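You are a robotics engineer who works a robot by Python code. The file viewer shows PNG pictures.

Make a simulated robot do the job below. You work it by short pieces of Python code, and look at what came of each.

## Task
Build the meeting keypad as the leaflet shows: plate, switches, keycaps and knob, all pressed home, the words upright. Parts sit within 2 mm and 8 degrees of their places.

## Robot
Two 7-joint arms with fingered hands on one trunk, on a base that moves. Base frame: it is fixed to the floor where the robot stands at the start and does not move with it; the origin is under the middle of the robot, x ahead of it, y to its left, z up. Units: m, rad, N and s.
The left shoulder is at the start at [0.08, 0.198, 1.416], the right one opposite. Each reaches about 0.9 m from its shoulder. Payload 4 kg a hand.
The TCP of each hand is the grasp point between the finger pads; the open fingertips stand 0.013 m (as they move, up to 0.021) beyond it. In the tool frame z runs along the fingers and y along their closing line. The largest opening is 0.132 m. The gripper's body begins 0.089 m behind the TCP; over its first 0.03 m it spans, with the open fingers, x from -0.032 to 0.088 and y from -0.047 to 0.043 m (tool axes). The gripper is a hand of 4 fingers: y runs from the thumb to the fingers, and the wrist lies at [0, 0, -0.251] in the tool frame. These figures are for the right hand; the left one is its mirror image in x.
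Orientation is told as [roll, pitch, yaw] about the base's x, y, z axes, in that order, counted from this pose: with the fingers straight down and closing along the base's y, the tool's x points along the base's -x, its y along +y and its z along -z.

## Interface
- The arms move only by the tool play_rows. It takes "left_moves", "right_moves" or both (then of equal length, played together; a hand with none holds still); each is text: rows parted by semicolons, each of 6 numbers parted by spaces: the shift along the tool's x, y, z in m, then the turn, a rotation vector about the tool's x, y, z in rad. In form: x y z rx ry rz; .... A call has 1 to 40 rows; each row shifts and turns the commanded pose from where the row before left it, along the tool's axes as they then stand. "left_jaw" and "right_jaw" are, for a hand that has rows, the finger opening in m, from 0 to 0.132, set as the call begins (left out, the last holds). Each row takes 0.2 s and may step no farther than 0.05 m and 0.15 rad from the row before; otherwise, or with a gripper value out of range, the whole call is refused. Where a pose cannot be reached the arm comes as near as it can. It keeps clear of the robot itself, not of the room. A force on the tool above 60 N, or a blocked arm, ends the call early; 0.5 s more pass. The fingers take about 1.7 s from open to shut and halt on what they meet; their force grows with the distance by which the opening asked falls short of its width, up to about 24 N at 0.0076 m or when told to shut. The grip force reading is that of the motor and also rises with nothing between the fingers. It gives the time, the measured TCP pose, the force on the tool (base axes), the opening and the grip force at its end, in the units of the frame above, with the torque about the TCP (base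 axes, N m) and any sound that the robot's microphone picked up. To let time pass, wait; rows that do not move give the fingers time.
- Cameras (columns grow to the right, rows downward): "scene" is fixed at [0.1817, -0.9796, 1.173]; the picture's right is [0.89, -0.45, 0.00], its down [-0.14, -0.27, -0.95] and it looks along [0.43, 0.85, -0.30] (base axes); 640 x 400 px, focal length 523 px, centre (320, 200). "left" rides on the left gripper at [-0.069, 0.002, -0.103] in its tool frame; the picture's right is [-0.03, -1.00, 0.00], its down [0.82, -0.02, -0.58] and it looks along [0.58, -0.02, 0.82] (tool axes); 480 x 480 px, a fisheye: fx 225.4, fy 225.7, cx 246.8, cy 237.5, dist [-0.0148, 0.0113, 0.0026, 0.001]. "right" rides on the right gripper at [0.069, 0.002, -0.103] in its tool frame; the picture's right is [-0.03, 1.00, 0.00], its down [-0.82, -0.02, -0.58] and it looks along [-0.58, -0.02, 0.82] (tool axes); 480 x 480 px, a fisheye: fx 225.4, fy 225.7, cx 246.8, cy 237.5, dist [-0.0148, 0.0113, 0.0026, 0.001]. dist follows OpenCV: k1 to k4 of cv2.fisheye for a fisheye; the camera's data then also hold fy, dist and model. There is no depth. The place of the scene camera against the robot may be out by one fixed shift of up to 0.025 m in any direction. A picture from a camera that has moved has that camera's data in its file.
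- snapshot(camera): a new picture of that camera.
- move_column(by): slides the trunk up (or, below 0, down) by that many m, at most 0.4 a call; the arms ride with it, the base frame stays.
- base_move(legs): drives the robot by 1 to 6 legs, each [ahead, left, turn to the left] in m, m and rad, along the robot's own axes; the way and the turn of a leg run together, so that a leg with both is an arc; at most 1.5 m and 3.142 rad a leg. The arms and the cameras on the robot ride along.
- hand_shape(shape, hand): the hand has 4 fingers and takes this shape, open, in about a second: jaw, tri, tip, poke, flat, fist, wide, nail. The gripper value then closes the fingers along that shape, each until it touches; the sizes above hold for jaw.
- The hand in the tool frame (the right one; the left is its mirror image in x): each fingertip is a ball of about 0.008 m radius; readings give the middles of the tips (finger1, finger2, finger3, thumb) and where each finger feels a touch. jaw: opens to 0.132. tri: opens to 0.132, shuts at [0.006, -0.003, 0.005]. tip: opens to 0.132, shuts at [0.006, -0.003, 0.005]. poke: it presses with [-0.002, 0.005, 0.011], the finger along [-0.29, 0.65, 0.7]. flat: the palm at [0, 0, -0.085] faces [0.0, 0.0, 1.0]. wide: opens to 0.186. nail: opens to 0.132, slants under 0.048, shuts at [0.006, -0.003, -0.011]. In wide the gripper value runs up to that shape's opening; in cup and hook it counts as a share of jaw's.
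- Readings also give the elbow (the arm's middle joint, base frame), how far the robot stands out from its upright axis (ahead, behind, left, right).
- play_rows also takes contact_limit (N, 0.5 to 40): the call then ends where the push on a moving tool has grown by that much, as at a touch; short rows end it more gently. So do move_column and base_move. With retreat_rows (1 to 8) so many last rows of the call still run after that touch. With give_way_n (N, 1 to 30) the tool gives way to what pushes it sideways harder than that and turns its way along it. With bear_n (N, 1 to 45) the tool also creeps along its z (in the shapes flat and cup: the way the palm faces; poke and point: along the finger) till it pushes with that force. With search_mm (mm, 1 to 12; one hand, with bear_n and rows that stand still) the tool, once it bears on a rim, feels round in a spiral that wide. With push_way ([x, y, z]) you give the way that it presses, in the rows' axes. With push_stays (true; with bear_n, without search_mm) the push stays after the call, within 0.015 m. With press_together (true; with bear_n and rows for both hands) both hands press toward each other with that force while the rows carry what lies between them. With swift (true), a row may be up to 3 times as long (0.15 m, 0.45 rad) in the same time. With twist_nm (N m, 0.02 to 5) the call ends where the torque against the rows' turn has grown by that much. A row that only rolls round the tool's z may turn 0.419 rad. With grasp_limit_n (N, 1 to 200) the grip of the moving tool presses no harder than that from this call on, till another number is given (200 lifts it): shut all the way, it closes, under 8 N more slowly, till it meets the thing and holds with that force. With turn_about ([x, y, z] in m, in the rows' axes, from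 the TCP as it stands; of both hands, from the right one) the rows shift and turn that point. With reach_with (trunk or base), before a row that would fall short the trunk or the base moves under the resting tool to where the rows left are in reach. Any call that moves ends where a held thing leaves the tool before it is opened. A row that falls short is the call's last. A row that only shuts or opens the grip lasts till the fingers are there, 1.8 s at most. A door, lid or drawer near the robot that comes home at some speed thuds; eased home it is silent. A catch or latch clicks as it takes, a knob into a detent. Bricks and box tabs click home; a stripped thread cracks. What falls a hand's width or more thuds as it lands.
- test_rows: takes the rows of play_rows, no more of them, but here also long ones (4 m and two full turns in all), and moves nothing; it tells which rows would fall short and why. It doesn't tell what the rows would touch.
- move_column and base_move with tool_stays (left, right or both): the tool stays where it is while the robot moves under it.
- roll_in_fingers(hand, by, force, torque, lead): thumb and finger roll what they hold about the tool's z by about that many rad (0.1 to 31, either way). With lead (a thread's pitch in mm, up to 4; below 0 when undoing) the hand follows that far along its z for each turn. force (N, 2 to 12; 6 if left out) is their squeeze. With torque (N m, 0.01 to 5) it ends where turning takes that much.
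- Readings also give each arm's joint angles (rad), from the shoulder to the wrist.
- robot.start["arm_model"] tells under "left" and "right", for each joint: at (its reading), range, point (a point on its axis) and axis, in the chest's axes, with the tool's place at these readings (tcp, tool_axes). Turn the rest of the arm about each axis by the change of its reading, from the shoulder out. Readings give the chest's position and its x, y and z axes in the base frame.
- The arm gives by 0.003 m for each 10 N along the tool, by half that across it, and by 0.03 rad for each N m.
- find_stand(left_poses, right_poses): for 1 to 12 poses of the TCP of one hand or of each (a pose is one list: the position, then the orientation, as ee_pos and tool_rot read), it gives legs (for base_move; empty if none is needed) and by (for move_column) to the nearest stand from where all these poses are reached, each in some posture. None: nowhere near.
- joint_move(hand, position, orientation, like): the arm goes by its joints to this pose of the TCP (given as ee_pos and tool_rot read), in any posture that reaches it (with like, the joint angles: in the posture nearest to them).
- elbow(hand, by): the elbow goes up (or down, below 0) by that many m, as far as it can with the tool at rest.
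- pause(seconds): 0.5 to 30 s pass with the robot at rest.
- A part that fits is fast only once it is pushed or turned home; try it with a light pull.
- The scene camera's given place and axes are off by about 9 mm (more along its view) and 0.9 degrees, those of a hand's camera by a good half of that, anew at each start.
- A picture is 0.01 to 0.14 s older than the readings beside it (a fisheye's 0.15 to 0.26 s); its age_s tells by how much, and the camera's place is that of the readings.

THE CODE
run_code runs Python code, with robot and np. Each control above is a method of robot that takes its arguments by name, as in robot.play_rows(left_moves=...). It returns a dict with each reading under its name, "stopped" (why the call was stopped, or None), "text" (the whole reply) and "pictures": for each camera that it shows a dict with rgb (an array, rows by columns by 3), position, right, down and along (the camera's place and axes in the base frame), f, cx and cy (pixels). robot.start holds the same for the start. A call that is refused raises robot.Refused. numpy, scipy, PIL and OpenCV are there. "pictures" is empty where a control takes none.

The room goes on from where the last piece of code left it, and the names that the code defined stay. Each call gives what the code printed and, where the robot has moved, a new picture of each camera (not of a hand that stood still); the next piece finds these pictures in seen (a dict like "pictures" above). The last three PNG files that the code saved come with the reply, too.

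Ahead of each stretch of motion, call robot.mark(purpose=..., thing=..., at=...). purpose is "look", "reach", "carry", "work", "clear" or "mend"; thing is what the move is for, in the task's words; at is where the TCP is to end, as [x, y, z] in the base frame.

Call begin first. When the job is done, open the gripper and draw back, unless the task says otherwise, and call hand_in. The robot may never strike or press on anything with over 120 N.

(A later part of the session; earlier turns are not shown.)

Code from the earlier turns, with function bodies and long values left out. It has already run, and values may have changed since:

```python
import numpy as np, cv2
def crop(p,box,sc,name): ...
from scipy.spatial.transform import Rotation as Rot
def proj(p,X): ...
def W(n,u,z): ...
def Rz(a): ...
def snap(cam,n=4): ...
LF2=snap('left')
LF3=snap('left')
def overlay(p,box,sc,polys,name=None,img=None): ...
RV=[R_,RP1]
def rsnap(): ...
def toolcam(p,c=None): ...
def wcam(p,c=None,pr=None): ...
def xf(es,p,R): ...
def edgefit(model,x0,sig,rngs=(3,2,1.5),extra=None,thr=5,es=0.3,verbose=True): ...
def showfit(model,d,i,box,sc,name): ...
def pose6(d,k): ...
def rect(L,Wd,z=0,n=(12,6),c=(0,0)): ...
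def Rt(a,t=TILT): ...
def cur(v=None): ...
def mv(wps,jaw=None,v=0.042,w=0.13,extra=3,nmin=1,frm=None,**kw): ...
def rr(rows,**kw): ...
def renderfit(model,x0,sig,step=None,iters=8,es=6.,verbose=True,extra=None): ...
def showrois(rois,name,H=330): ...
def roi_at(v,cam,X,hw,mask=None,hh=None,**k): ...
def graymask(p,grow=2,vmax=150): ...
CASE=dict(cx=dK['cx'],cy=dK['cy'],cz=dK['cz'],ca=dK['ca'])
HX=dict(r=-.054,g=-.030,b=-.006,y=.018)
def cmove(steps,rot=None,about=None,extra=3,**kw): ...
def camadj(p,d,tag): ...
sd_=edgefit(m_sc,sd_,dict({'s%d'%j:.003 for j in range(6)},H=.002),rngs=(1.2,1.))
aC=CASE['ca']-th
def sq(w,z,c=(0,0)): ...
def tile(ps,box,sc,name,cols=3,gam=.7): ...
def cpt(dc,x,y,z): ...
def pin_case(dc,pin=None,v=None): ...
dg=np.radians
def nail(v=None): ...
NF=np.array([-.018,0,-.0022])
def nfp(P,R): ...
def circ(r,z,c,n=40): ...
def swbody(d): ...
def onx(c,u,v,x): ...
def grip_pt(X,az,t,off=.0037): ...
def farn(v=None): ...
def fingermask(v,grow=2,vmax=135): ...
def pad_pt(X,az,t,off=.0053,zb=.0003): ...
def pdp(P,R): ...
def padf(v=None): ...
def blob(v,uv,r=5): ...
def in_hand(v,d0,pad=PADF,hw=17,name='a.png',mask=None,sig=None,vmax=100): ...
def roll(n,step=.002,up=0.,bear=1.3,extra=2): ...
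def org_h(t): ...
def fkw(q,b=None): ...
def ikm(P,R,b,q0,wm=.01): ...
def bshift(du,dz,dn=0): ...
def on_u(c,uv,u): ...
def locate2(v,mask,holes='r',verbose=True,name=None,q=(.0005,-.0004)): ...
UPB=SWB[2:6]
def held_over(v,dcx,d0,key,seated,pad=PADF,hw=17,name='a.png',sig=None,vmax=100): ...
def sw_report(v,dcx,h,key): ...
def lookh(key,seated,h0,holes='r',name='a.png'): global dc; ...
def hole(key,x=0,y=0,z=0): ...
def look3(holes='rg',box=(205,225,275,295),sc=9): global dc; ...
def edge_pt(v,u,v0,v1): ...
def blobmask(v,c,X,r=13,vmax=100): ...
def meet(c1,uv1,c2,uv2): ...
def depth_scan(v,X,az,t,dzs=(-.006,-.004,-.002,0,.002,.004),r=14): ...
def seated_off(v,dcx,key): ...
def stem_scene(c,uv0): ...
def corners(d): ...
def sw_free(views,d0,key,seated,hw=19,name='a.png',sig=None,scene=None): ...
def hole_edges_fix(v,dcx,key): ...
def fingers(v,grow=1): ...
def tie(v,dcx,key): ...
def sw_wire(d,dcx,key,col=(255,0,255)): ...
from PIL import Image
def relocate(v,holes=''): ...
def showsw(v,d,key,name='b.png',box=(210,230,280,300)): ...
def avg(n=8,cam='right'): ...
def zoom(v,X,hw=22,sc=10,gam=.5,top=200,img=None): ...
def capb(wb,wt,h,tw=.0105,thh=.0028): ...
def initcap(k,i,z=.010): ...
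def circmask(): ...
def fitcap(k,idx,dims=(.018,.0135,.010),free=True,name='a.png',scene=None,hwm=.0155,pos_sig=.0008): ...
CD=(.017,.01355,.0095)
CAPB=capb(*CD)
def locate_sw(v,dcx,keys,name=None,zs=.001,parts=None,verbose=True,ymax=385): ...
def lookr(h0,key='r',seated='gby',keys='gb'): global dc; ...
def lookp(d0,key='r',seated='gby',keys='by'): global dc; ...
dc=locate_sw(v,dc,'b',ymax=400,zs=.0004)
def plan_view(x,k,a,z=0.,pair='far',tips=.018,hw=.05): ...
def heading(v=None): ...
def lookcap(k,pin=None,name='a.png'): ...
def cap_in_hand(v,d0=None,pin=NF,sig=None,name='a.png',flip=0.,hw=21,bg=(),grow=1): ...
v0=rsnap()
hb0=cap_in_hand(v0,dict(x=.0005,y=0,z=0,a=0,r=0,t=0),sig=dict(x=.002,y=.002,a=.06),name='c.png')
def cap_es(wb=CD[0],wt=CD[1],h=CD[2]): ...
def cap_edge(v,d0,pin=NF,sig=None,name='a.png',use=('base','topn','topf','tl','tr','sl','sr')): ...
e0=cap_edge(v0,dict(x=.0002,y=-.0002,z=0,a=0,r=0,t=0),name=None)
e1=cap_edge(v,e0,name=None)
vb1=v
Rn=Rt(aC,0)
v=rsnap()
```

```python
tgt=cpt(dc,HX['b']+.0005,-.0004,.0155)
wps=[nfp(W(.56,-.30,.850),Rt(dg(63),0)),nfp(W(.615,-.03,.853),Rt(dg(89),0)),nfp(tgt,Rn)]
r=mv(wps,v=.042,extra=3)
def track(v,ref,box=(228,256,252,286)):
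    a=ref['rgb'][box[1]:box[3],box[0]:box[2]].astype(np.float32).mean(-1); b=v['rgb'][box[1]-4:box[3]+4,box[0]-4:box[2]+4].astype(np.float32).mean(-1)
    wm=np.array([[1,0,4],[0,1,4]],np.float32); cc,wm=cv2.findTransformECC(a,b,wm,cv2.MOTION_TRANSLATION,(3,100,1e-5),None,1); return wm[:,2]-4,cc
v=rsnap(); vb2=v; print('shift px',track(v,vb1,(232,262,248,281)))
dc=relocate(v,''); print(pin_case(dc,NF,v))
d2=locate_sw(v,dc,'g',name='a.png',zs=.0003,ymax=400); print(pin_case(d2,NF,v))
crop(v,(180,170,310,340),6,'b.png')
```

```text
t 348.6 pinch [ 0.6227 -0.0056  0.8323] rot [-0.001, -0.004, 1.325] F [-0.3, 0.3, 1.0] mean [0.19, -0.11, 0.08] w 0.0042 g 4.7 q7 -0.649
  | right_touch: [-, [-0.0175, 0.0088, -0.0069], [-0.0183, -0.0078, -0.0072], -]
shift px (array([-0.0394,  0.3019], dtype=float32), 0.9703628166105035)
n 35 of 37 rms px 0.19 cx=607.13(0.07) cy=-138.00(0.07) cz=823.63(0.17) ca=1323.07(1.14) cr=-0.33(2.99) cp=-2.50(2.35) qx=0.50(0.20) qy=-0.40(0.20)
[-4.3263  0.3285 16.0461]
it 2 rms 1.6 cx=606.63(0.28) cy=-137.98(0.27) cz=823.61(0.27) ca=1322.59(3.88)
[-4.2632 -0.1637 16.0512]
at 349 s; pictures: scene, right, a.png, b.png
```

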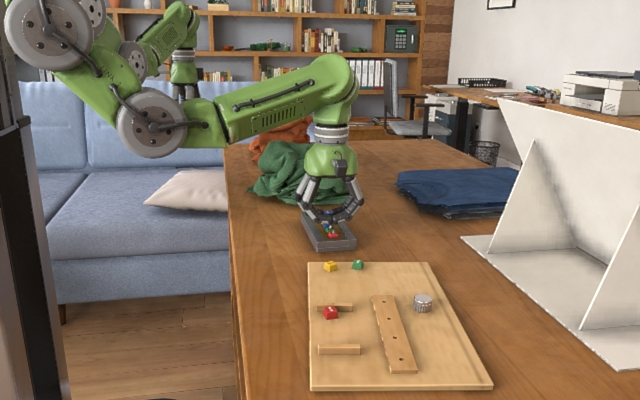

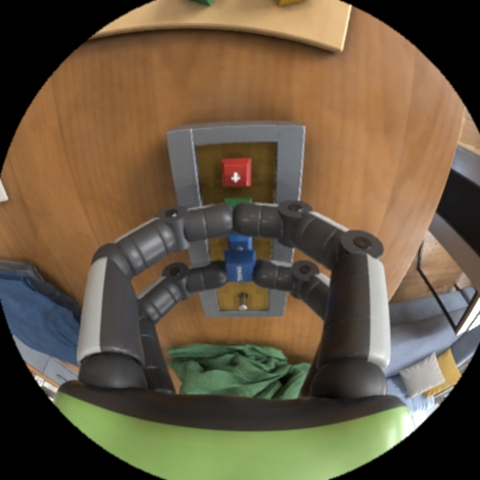

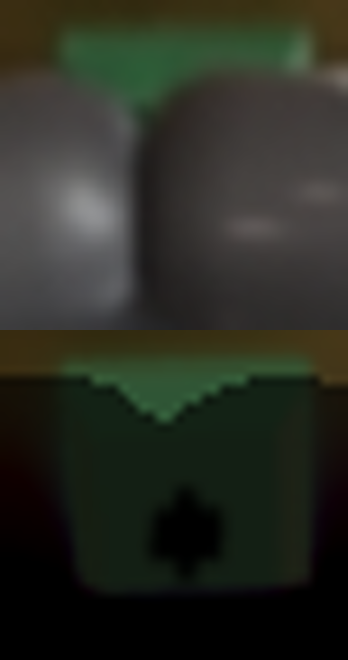

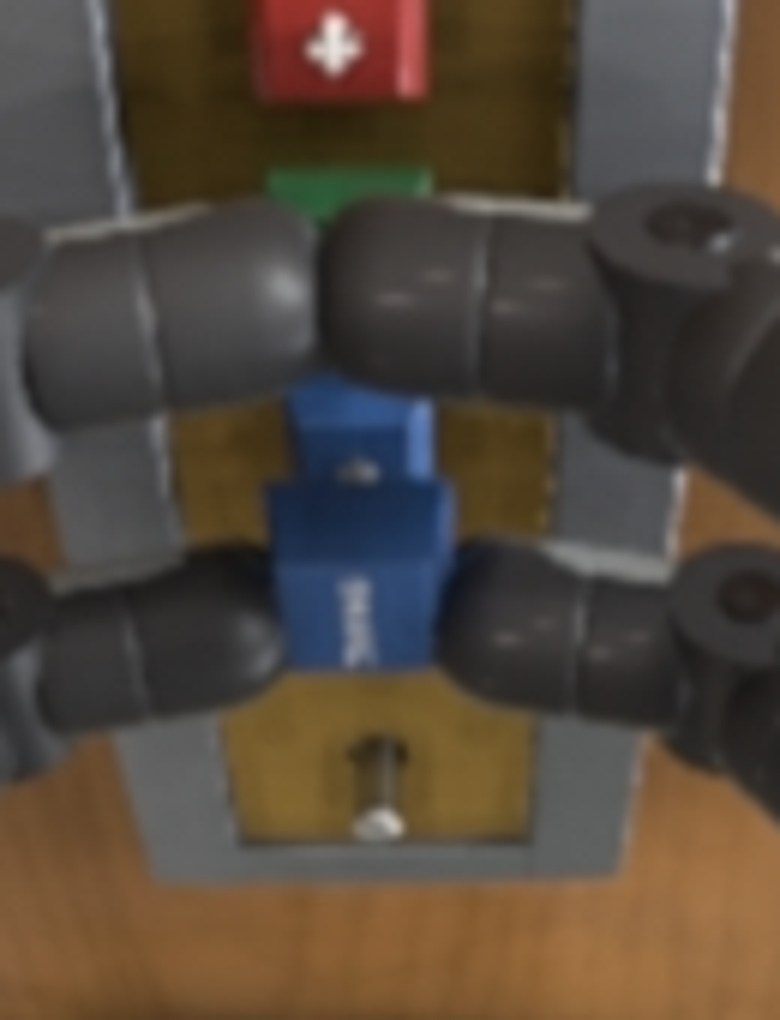

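```python
def locate3(v,dcx,keys,mask=None,verbose=True,name=None,parts=None):
    """case pose from its edges (height, heading) and from the seated switches (place of the plate)"""
    global dc
    P,R=cur(v); c=wcam(v,None,(P,R)); p0,R0_=pose6(dcx,'c'); camx=(R0_.T@(c['position']-p0))
    o=rect(.160,.072,n=(48,12)); i=rect(.141,.043,n=(30,10)); es=[o['pY'],o['mY']]+([i['mX'],o['pX']] if camx[0]<0 else [i['pX'],o['mX']])
    gm=graymask(v,3,vmax=100) if mask is None else mask
    m=fingers(v,5); U,V=np.meshgrid(np.arange(480),np.arange(480)); m&=(V<385)&~((V>198)&((U<200)|(U>300)))&~((V>198)&(V<300))
    out=[]
    for Pn,T in es:
        uv=proj(c,Pn@R0_.T+p0).round().astype(int); ok=(uv>4).all(1)&(uv<475).all(1); uv=np.clip(uv,0,479); ok&=m[uv[:,1],uv[:,0]]
        if ok.any(): out.append((Pn[ok],T[ok]))
    def model(d): return [(c,xf(out,*pose6(d,'c')))]
    d=edgefit(model,dict(dcx,cr=0,cp=0),dict(cx=.003,cy=.003,cz=.002,ca=.01,cr=.002,cp=.003),rngs=(4,2.5,2,1.5),verbose=verbose)
    if name: showfit(model,d,0,(150,100,330,370),4,name)
    p,Rq=pose6(d,'c'); offs=[]
    for k in keys:
        o=p+Rq@[HX[k]+.0005,-.0004,-.00135]; hw=int(.0115*225/np.linalg.norm(o-c['position'])); roi=roi_at(v,c,o+[0,0,.003],hw,fingers(v,2),blur=.62,hh=hw-1)
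        q=renderfit(lambda e:[(roi,c,[((parts or {}).get(k,UPB),o+Rq@[e['x'],e['y'],0],Rq)])],dict(x=0,y=0),dict(x=.002,y=.002),iters=8,verbose=verbose); offs.append([q['x'],q['y']])
    if keys: d['qx'],d['qy']=np.mean(offs,0)+[.0005,-.0004]
    return d
d3=locate3(v,dc,'r',name='a.png'); print(pin_case(d3,NF,v),d3['qx'],d3['qy'])
def cap_err(v,dcx,h,key):
    P,R=cur(v); p,Rq=pose6(dcx,'c'); X=Rq.T@(P+R@h['X']-p)-[HX[key]+dcx['qx'],dcx['qy'],0]; Rl=Rq.T@R@h['R']
    print('cap base from stem axis mm',X*1e3,'yaw %.1f tilt'%np.degrees(np.arctan2(Rl[1,0],Rl[0,0])),np.degrees(Rl[:2,2]).round(1)); return X,np.arctan2(Rl[1,0],Rl[0,0])
hb=dict(X=NF+[-.0004,-.00018,0],R=np.diag([-1.,1,-1])@Rz(dg(-.5)))
X,ya=cap_err(v,d3,hb,'b')
h_=cap_in_hand(v,dict(x=-.0004,y=-.0002,z=0,a=0,r=0,t=0),sig=dict(x=.002,y=.002,a=.06),name='b.png')
```

```text
n 52 of 53 rms px 0.21 cx=607.18(0.07) cy=-138.04(0.06) cz=823.46(0.10) ca=1322.60(1.14) cr=-0.36(1.92) cp=0.99(1.10)
it 1 rms 4.1 x=-0.00(0.03) y=0.22(0.02)
[-4.3521  0.3788 16.2001] 0.000499291453794444 -0.0001781117824828709
cap base from stem axis mm [ 1.549   0.3777 16.2019] yaw -0.4 tilt [-0.3  0. ]
it 3 rms 5.8 x=0.13(0.06) y=-0.27(0.04) a=0.44(7.63)
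  deg a,r,t [0. 0. 0.]
at 349 s; pictures: a.png, b.png
```

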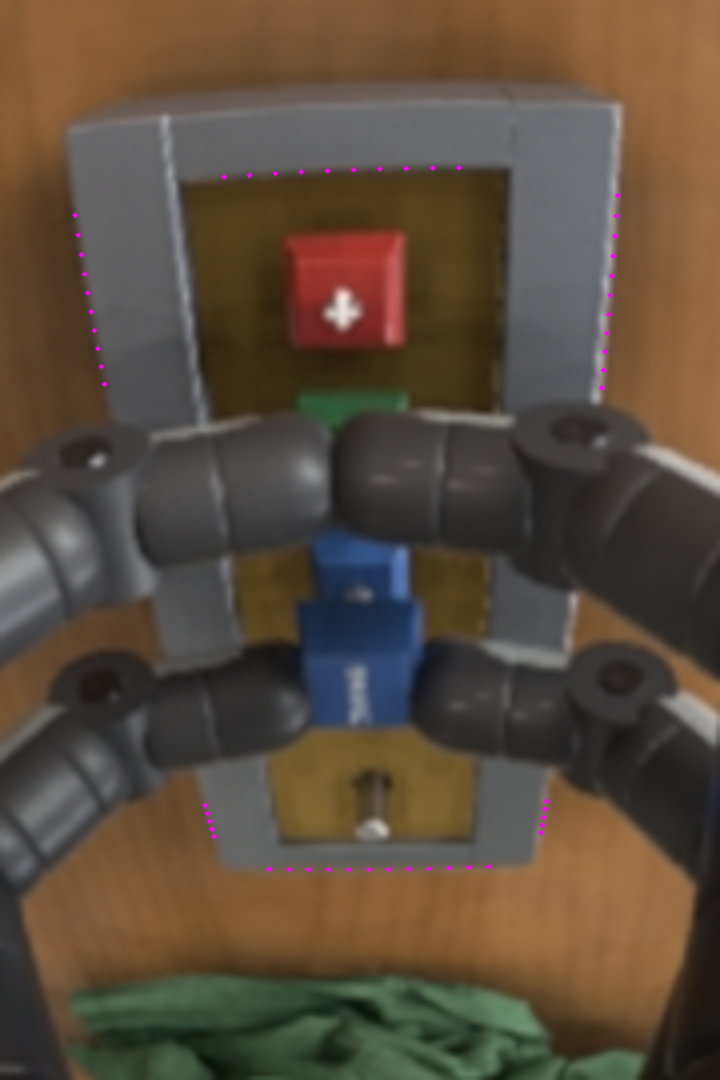

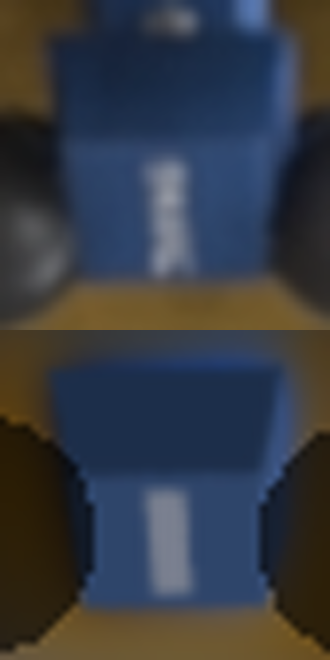

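```python
dc=d3; hb=dict(X=NF+[-.0001,-.00022,0],R=np.diag([-1.,1,-1])@Rz(dg(-.3)))
r=cmove([[-.0005,-.0001,-.002],[-.0005,-.0001,-.0025],[-.0001,0,-.0013]],extra=3)
v=rsnap(); print('shift px',track(v,vb2,(232,262,248,281))); dc=locate3(v,dc,'r'); X,ya=cap_err(v,dc,hb,'b'); crop(v,(190,215,300,310),9,'b.png')
```

```text
t 349.9 pinch [ 0.6237 -0.0073  0.8263] rot [-0.002, -0.004, 1.325] F [0.4, -0.6, -0.4] mean [0.16, -0.1, -0.11] w 0.0042 g 5.7 q7 -0.637
  | right_touch: [-, [-0.0179, 0.0079, -0.0068], [-0.0174, -0.0078, -0.0062], -]
shift px (array([-0.0227,  0.0888], dtype=float32), 0.9981458336751342)
n 55 of 55 rms px 0.24 cx=607.08(0.06) cy=-137.34(0.07) cz=823.09(0.09) ca=1320.67(0.94) cr=0.30(1.91) cp=-0.15(1.02)
it 5 rms 4.1 x=-0.13(0.03) y=0.20(0.02)
cap base from stem axis mm [-0.9339 -0.8428 10.5315] yaw -0.0 tilt [-0.2  0.1]
at 350 s; pictures: scene, right, b.png
```

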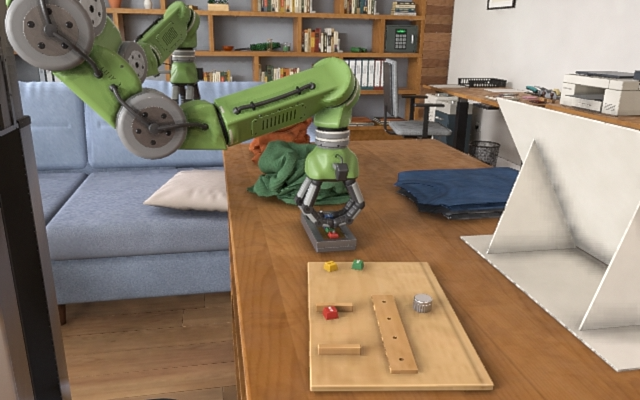

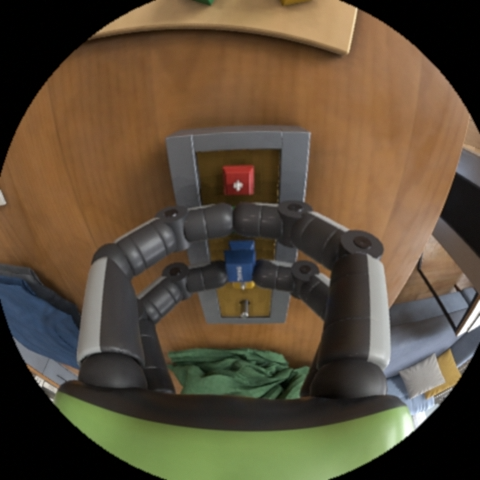

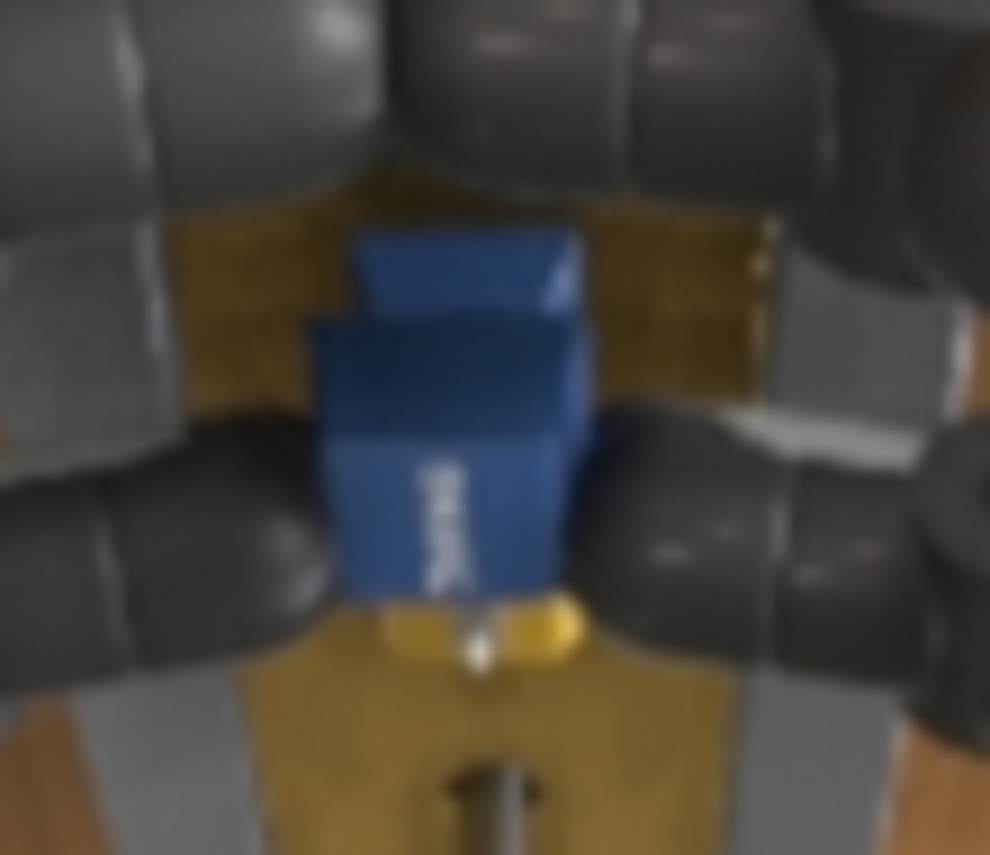

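```python
r=cmove([[.0003,.00025,-.0005],[.0002,.0002,-.0005]],extra=3)
v=rsnap(); print('shift px',track(v,vb2,(232,262,248,281))); dc=locate3(v,dc,'r'); X,ya=cap_err(v,dc,hb,'b')
```

```text
t 351.0 pinch [ 0.6223 -0.006   0.8265] rot [-0.001, -0.004, 1.325] F [0.1, -0.5, -0.6] mean [-0.06, -0.01, -0.04] w 0.0042 g 5.5 q7 -0.635
  | right_touch: [-, [-0.0183, 0.008, -0.0065], [-0.0179, -0.0083, -0.0066], -]
shift px (array([-0.0012,  0.0453], dtype=float32), 0.9980198283155292)
n 53 of 54 rms px 0.23 cx=607.41(0.06) cy=-137.02(0.07) cz=823.56(0.09) ca=1323.75(0.98) cr=0.24(1.91) cp=-1.05(1.05)
it 3 rms 3.9 x=-0.18(0.03) y=0.37(0.02)
cap base from stem axis mm [ 0.036   0.5973 10.2574] yaw -0.2 tilt [-0.2  0. ]
at 351 s; pictures: scene
```

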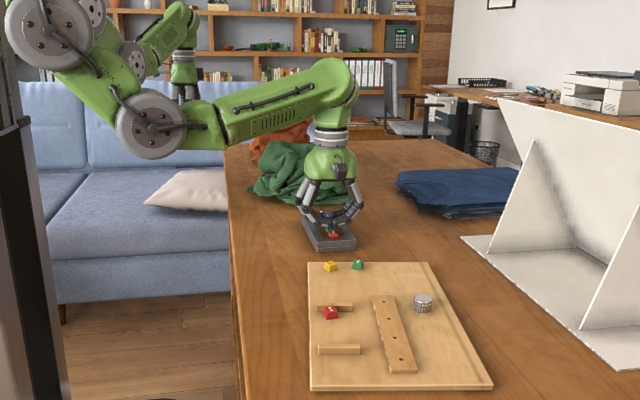

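```python
r=cmove([[0,0,-.001]]*7,extra=2,contact_limit=3)
v=rsnap(); print('shift px',track(v,vb2,(232,262,248,281))); dc=locate3(v,dc,'r'); X,ya=cap_err(v,dc,hb,'b'); crop(v,(190,215,300,310),9,'b.png')
```

```text
t 352.6 pinch [ 0.6233 -0.007   0.8234] rot [-0.002, -0.005, 1.325] F [0.3, 0.9, 1.9] mean None w 0.0042 g 5.1 q7 -0.625
  | right_touch: [-, [-0.0181, 0.0086, -0.0065], [-0.0179, -0.0086, -0.0053], -]
  | stopped in row 6 (right hand): the force on the tool changed by as much as was asked; the commanded pose now lies on the row's line, as far along as the tool got
shift px (array([0.138 , 0.2778], dtype=float32), 0.9876333477890119)
n 55 of 55 rms px 0.23 cx=607.43(0.06) cy=-138.35(0.06) cz=823.23(0.09) ca=1323.23(0.89) cr=0.36(1.91) cp=-0.69(1.01)
it 3 rms 4.0 x=-0.18(0.03) y=0.37(0.02)
cap base from stem axis mm [0.334  0.0145 7.61  ] yaw -0.1 tilt [-0.3  0.1]
at 353 s; pictures: scene, b.png
```

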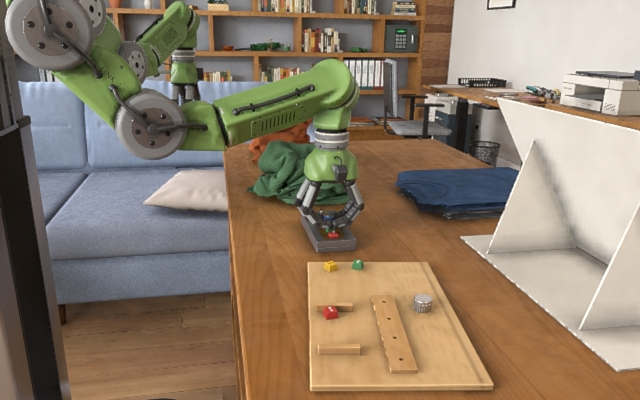

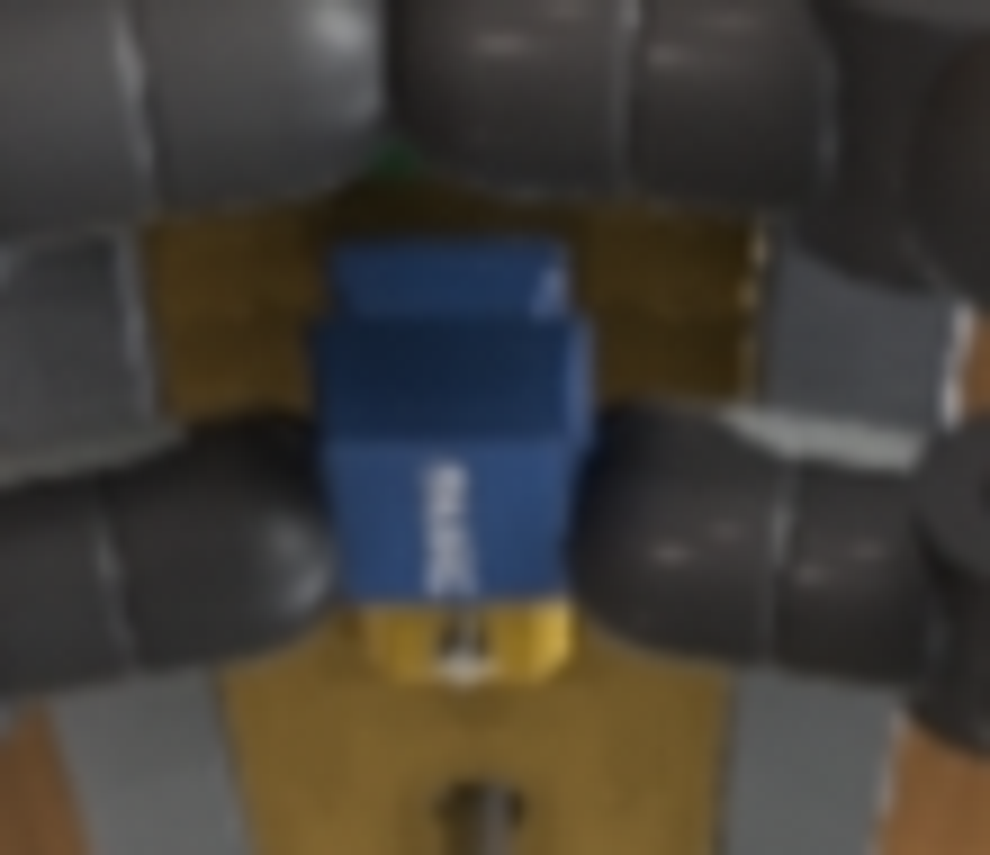

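```python
robot.mark(purpose='work',thing='blue keycap',at=nfp(cpt(dc,HX['b']+.0004,0,.004),Rn)[0].round(4).tolist())
r=rr([[0,0,0]]*5,bear_n=9,grasp_limit_n=8)
v=rsnap(); print('shift px',track(v,vb2,(232,262,248,281))); dc=locate3(v,dc,'r'); X,ya=cap_err(v,dc,hb,'b'); crop(v,(190,215,300,310),9,'b.png'); print(v['tips'][1:3]*1e3)
```

```text
t 353.8 pinch [ 0.6241 -0.0062  0.8222] rot [-0.006, -0.008, 1.325] F [-0.6, 0.2, 8.5] mean [0.21, 0.72, 6.34] w 0.0047 g 7.7 q7 -0.62
  | right_touch: [-, [-0.018, 0.0097, -0.0065], [-0.0176, -0.0084, -0.0069], -]
shift px (array([0.7826, 1.7557], dtype=float32), 0.9572841772495083)
n 54 of 54 rms px 0.25 cx=608.09(0.06) cy=-137.54(0.07) cz=822.99(0.09) ca=1321.57(0.91) cr=-0.59(1.91) cp=0.89(1.02)
it 2 rms 4.4 x=-0.10(0.03) y=0.34(0.02)
cap base from stem axis mm [ 0.0251 -0.3708  6.6946] yaw -0.1 tilt [-0.5  0.3]
[[-18.4  14.5 -11.8]
 [-18.  -14.3 -11.8]]
at 354 s; pictures: scene, b.png
```

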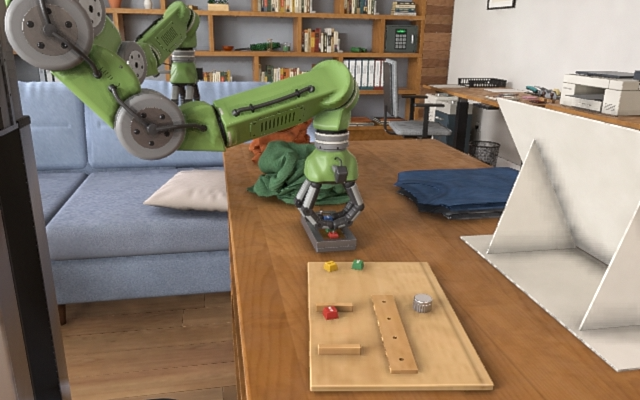

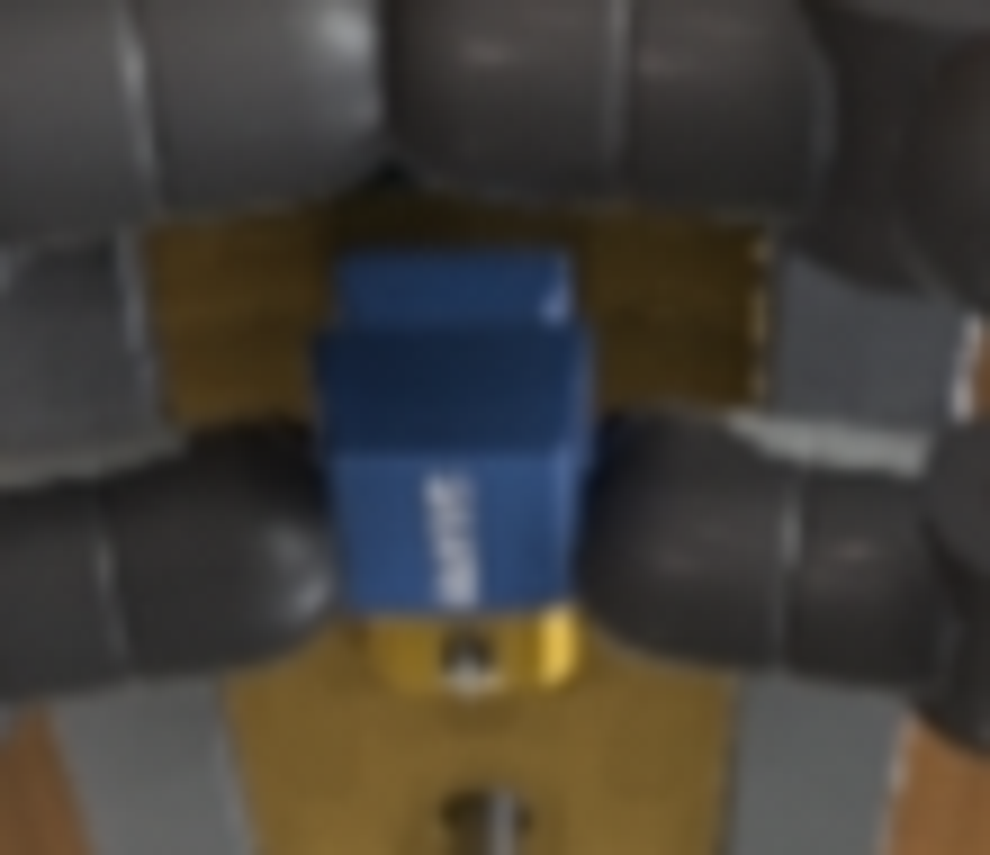

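```python
r=cmove([[0,.0002,0]],extra=6,bear_n=17,grasp_limit_n=15)
v=rsnap(); 
try: print('shift px',track(v,vb2,(232,262,248,281)))
except Exception as e: print('no track')
dc=locate3(v,dc,'r'); X,ya=cap_err(v,dc,hb,'b'); crop(v,(190,215,300,310),9,'b.png'); print(v['tips'][1:3]*1e3)
```

```text
t 355.4 pinch [ 0.6248 -0.0056  0.8212] rot [-0.011, -0.012, 1.326] F [-1.4, 0.0, 16.1] mean [-1.46, -0.18, 15.84] w 0.0043 g 14.6 q7 -0.613
  | right_touch: [-, [-0.0173, 0.0097, -0.0063], [-0.0178, -0.0088, -0.0051], -]
shift px (array([2.4308, 2.964 ], dtype=float32), 0.9675436906743577)
n 55 of 55 rms px 0.23 cx=608.23(0.06) cy=-137.24(0.06) cz=823.31(0.09) ca=1323.00(0.88) cr=-0.39(1.90) cp=0.40(1.00)
it 1 rms 4.4 x=-0.06(0.03) y=0.18(0.02)
cap base from stem axis mm [ 0.192  -0.75    5.6011] yaw -0.1 tilt [-0.8  0.6]
[[-18.4  14.5 -11.8]
 [-18.  -14.4 -13. ]]
at 355 s; pictures: scene, b.png
```

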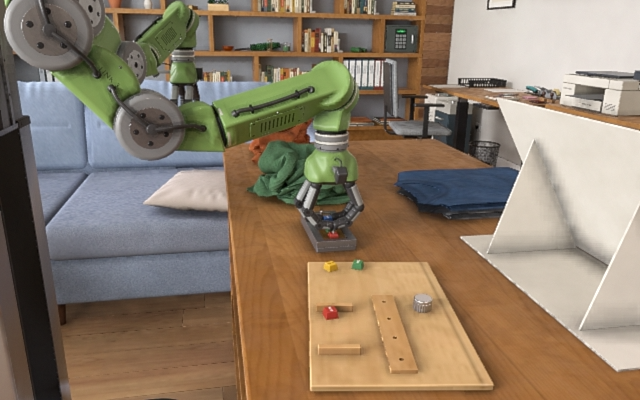

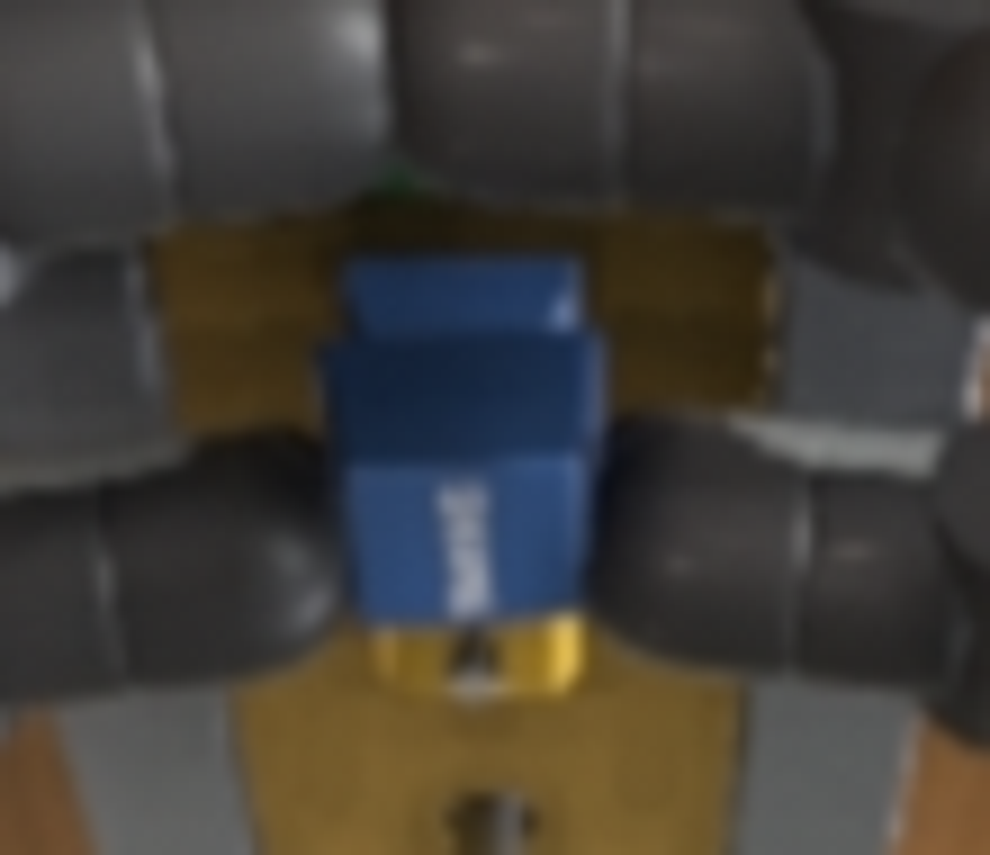

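```python
def cap_free(views,d0,key,sig=None,name='a.png',hw=22,scene=None,capped='',flip=0.):
    items=[]
    for v,dcx in views:
        c=wcam(v,None,cur(v)); p,Rq=pose6(dcx,'c'); o=p+Rq@[HX[key]+dcx['qx'],dcx['qy'],0]
        items.append((roi_at(v,c,o+[0,0,d0['z']+.001],hw,fingers(v,1),blur=.62,hh=hw+6),c,o,Rq))
    def pose_(d): return np.array([d['x'],d['y'],d['z']]),Rot.from_rotvec([d['r'],d['t'],0]).as_matrix()@Rz(d['a'])
    def model(d):
        X,Rl=pose_(d); out=[]
        for roi,c,o,Rq in items:
            bg=[(UPB,o+Rq@[HX[k]-HX[key],0,-.00135],Rq) for k in 'rgby' if abs(HX[k]-HX[key])<.03]+[(CAPB,o+Rq@[HX[k]-HX[key],0,CAPZ],Rq) for k in capped if abs(HX[k]-HX[key])<.03]
            out.append((roi,c,[(CAPB,o+Rq@X,Rq@Rl)]+bg))
        return out
    d=renderfit(model,{k:d0[k] for k in 'xyzart'},sig or dict(x=.002,y=.001,z=.002,a=.05,r=.1,t=.1),iters=12); showrois([i[0] for i in items],name)
    print('deg a,r,t',np.degrees([d['a'],d['r'],d['t']]).round(1)); return d
CAPZ=.0046
for z0 in (.0076,.0086):
    cb=cap_free([(v,dc)],dict(x=0,y=.0003,z=z0,a=0,r=-.05,t=0),'b',sig=dict(x=.002,y=.001,a=.05,r=.1,t=.1))
ss=snap('scene',8); sc_=camadj(ss,sd_,'s'); img=(np.clip(ss['rgb']/220,0,1)**.7*255).astype(np.uint8)
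p,Rq=pose6(CASE,'c'); o=p+Rq@[HX['b']+.0004,0,.0086]
im1=overlay(sc_,(308,202,348,240),18,[((sq(.017,0))@Rq.T+o,(0,255,255)),((sq(.01355,.0095))@Rq.T+o,(0,255,255))],img=img); im2=overlay(sc_,(308,202,348,240),18,[],img=img)
Image.fromarray(np.hstack([im1,im2])).save('b.png')
import os; print(sorted(f for f in os.listdir('.') if f.endswith('png')))
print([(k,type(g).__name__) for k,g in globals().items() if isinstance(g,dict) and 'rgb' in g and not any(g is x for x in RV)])
```

```text
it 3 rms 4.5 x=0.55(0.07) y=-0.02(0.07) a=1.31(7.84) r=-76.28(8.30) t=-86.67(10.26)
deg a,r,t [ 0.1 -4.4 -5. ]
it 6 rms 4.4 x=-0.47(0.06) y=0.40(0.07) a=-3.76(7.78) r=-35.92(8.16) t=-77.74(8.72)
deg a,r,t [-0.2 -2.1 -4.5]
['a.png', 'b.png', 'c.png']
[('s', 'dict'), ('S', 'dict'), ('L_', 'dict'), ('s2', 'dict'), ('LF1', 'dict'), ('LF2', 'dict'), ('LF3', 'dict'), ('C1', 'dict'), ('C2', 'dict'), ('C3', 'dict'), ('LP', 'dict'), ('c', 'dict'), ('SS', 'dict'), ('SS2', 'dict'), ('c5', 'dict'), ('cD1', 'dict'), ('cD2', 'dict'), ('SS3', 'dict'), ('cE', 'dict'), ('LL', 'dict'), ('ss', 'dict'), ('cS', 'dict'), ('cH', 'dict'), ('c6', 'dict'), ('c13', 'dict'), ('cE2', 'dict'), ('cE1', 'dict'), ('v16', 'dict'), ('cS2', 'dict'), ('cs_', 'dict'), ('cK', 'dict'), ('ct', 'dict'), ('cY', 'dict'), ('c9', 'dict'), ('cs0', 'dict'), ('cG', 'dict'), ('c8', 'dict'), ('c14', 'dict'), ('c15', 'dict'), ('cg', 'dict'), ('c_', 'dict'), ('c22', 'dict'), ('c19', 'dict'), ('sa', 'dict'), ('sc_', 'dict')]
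at 355 s; pictures: a.png, b.png
```

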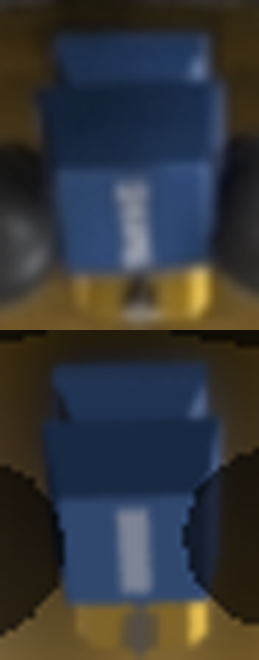

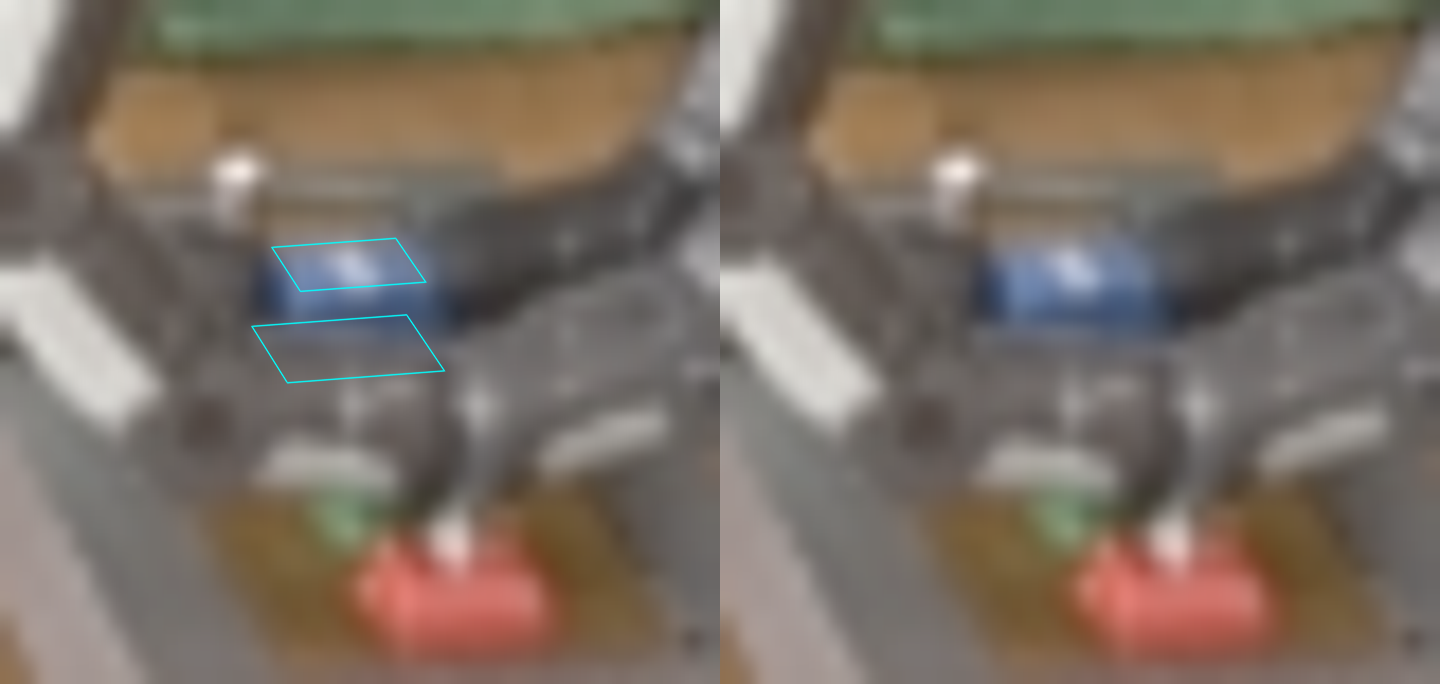

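```python
ims=[cv2.resize(globals()[k]['rgb'],(480,480)) for k in ('LF1','LF2','LF3','LL','LP','L_')]
Image.fromarray(np.vstack([np.hstack(ims[:3]),np.hstack(ims[3:])])).save('a.png')
```

```text
at 355 s; pictures: a.png
```

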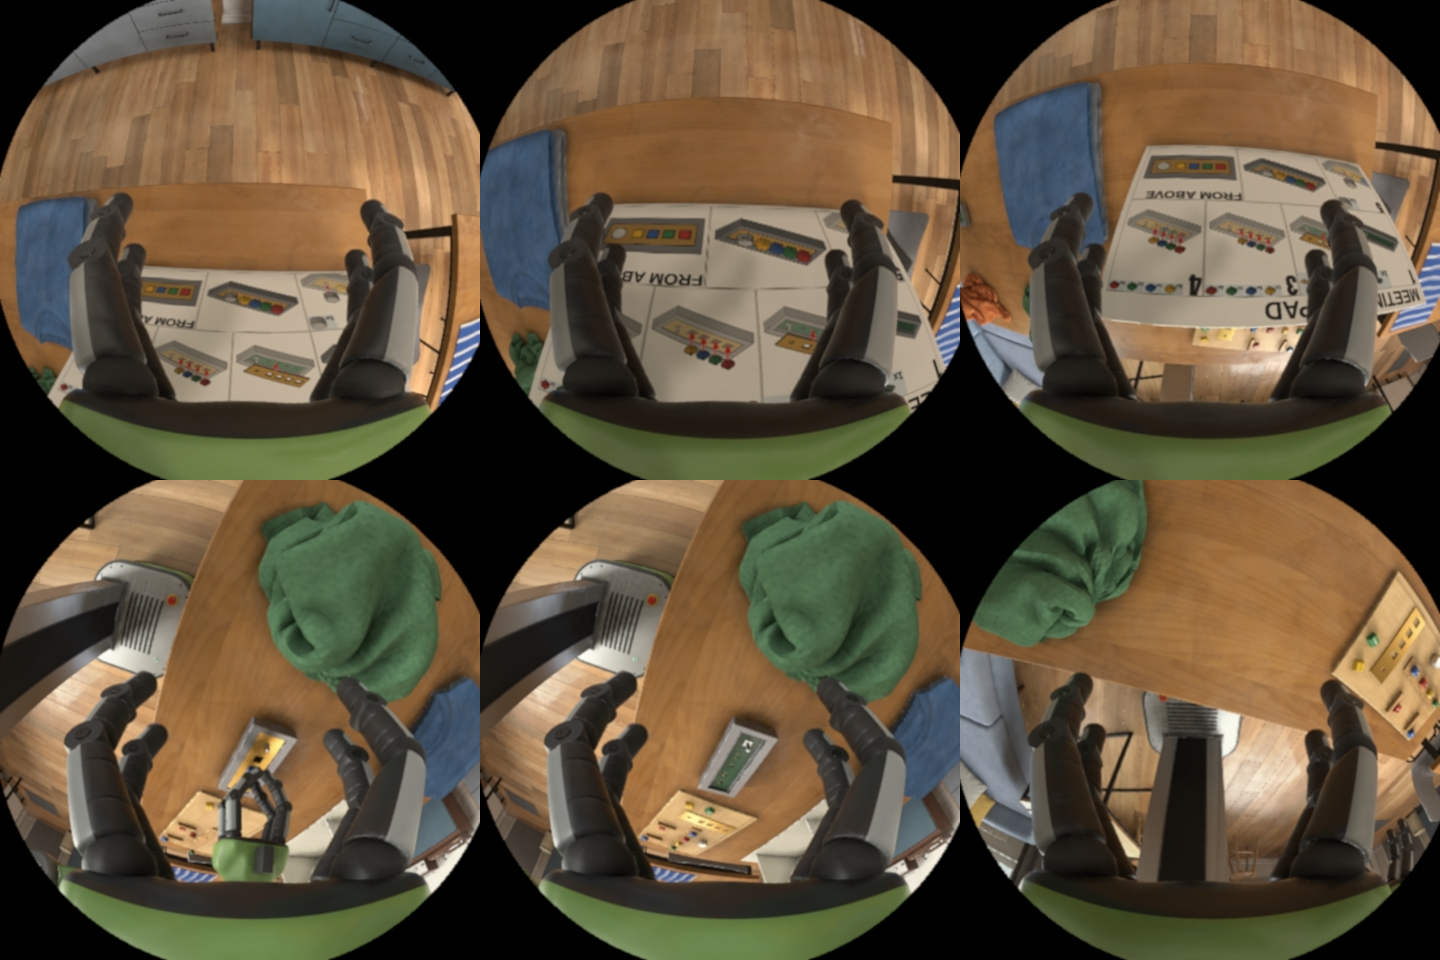

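```python
def rc(p,box,sc):
    im=Image.fromarray(p['rgb']).crop(box).rotate(180); return np.array(im.resize((im.width*sc,im.height*sc),Image.LANCZOS))
A=rc(LF2,(115,200,365,295),6); B=rc(LF3,(145,190,395,300),6)
Image.fromarray(np.vstack([A,B])).save('a.png')
```

```text
at 355 s; pictures: a.png
```

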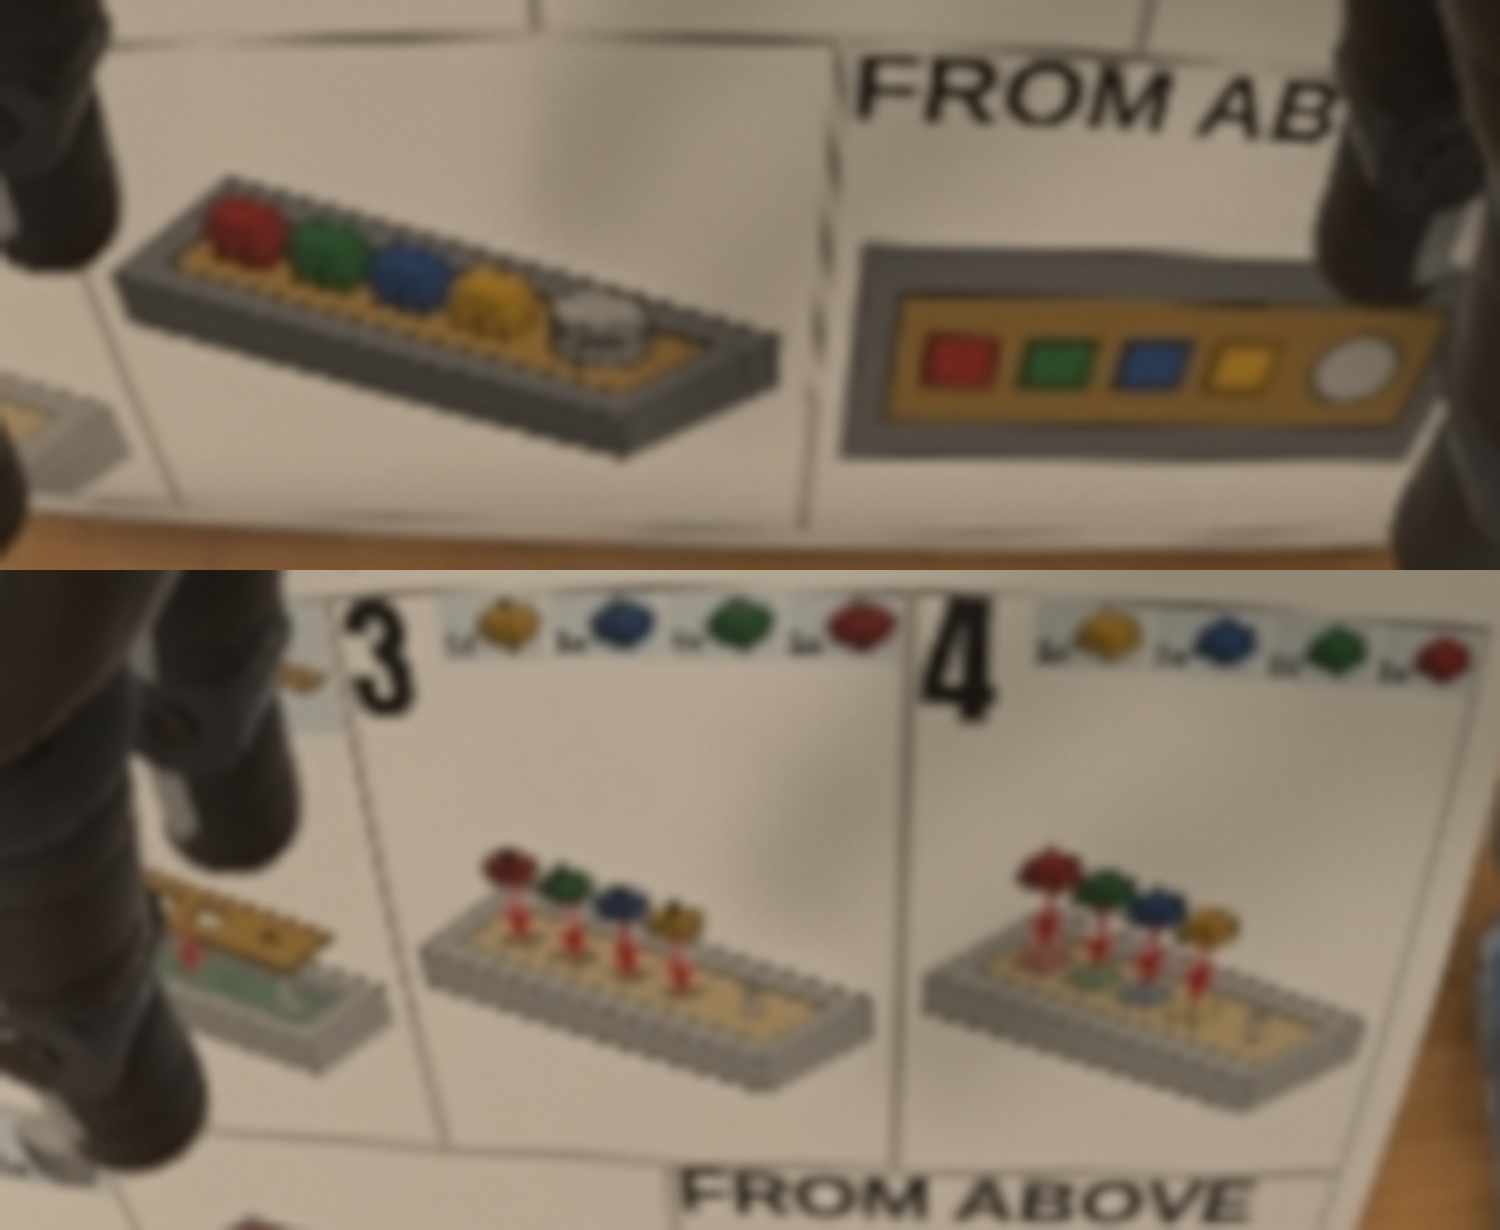

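```python
ab=NF+[0,0,-.0027]
r=cmove([[.0001,.0002,0],[.0001,.0002,0]],rot=[dg(3),0,0],about=ab,extra=6,bear_n=23,grasp_limit_n=22)
v=rsnap(); dc=locate3(v,dc,'r'); print(pin_case(dc,NF,v)); crop(v,(190,215,300,310),9,'b.png'); print(v['tips'][1:3]*1e3)
for z0 in (.0083,.005):
    cb=cap_free([(v,dc)],dict(x=0,y=.0,z=z0,a=0,r=0,t=0),'b',sig=dict(x=.0005,y=.001,z=.002,a=.05,r=.1))
```

```text
t 357.5 pinch [ 0.6243 -0.0062  0.818 ] rot [0.036, -0.014, 1.329] F [-1.9, -0.8, 19.7] mean [-1.38, -1.14, 21.27] w 0.005 g 21.8 q7 -0.641
  | right_touch: [-, [-0.0179, 0.0093, -0.0134], [-0.0188, -0.0078, -0.0111], -]
n 49 of 49 rms px 0.23 cx=607.62(0.06) cy=-137.91(0.06) cz=823.33(0.09) ca=1322.72(0.97) cr=-0.11(1.91) cp=1.17(0.97)
it 4 rms 4.2 x=0.02(0.03) y=0.38(0.02)
[-5.2824 -0.9355  2.2974]
[[-18.5  13.7 -16.4]
 [-18.4 -13.1 -12.9]]
it 7 rms 3.8 x=-1.63(0.26) y=0.07(0.09) z=9.54(0.24) a=46.54(10.76) r=334.76(11.52)
deg a,r,t [ 2.7 19.2  0. ]
it 6 rms 3.6 x=-0.80(0.23) y=0.08(0.08) z=8.75(0.20) a=67.60(11.93) r=345.15(11.04)
deg a,r,t [ 3.9 19.8  0. ]
at 357 s; pictures: scene, right, b.png, a.png
```

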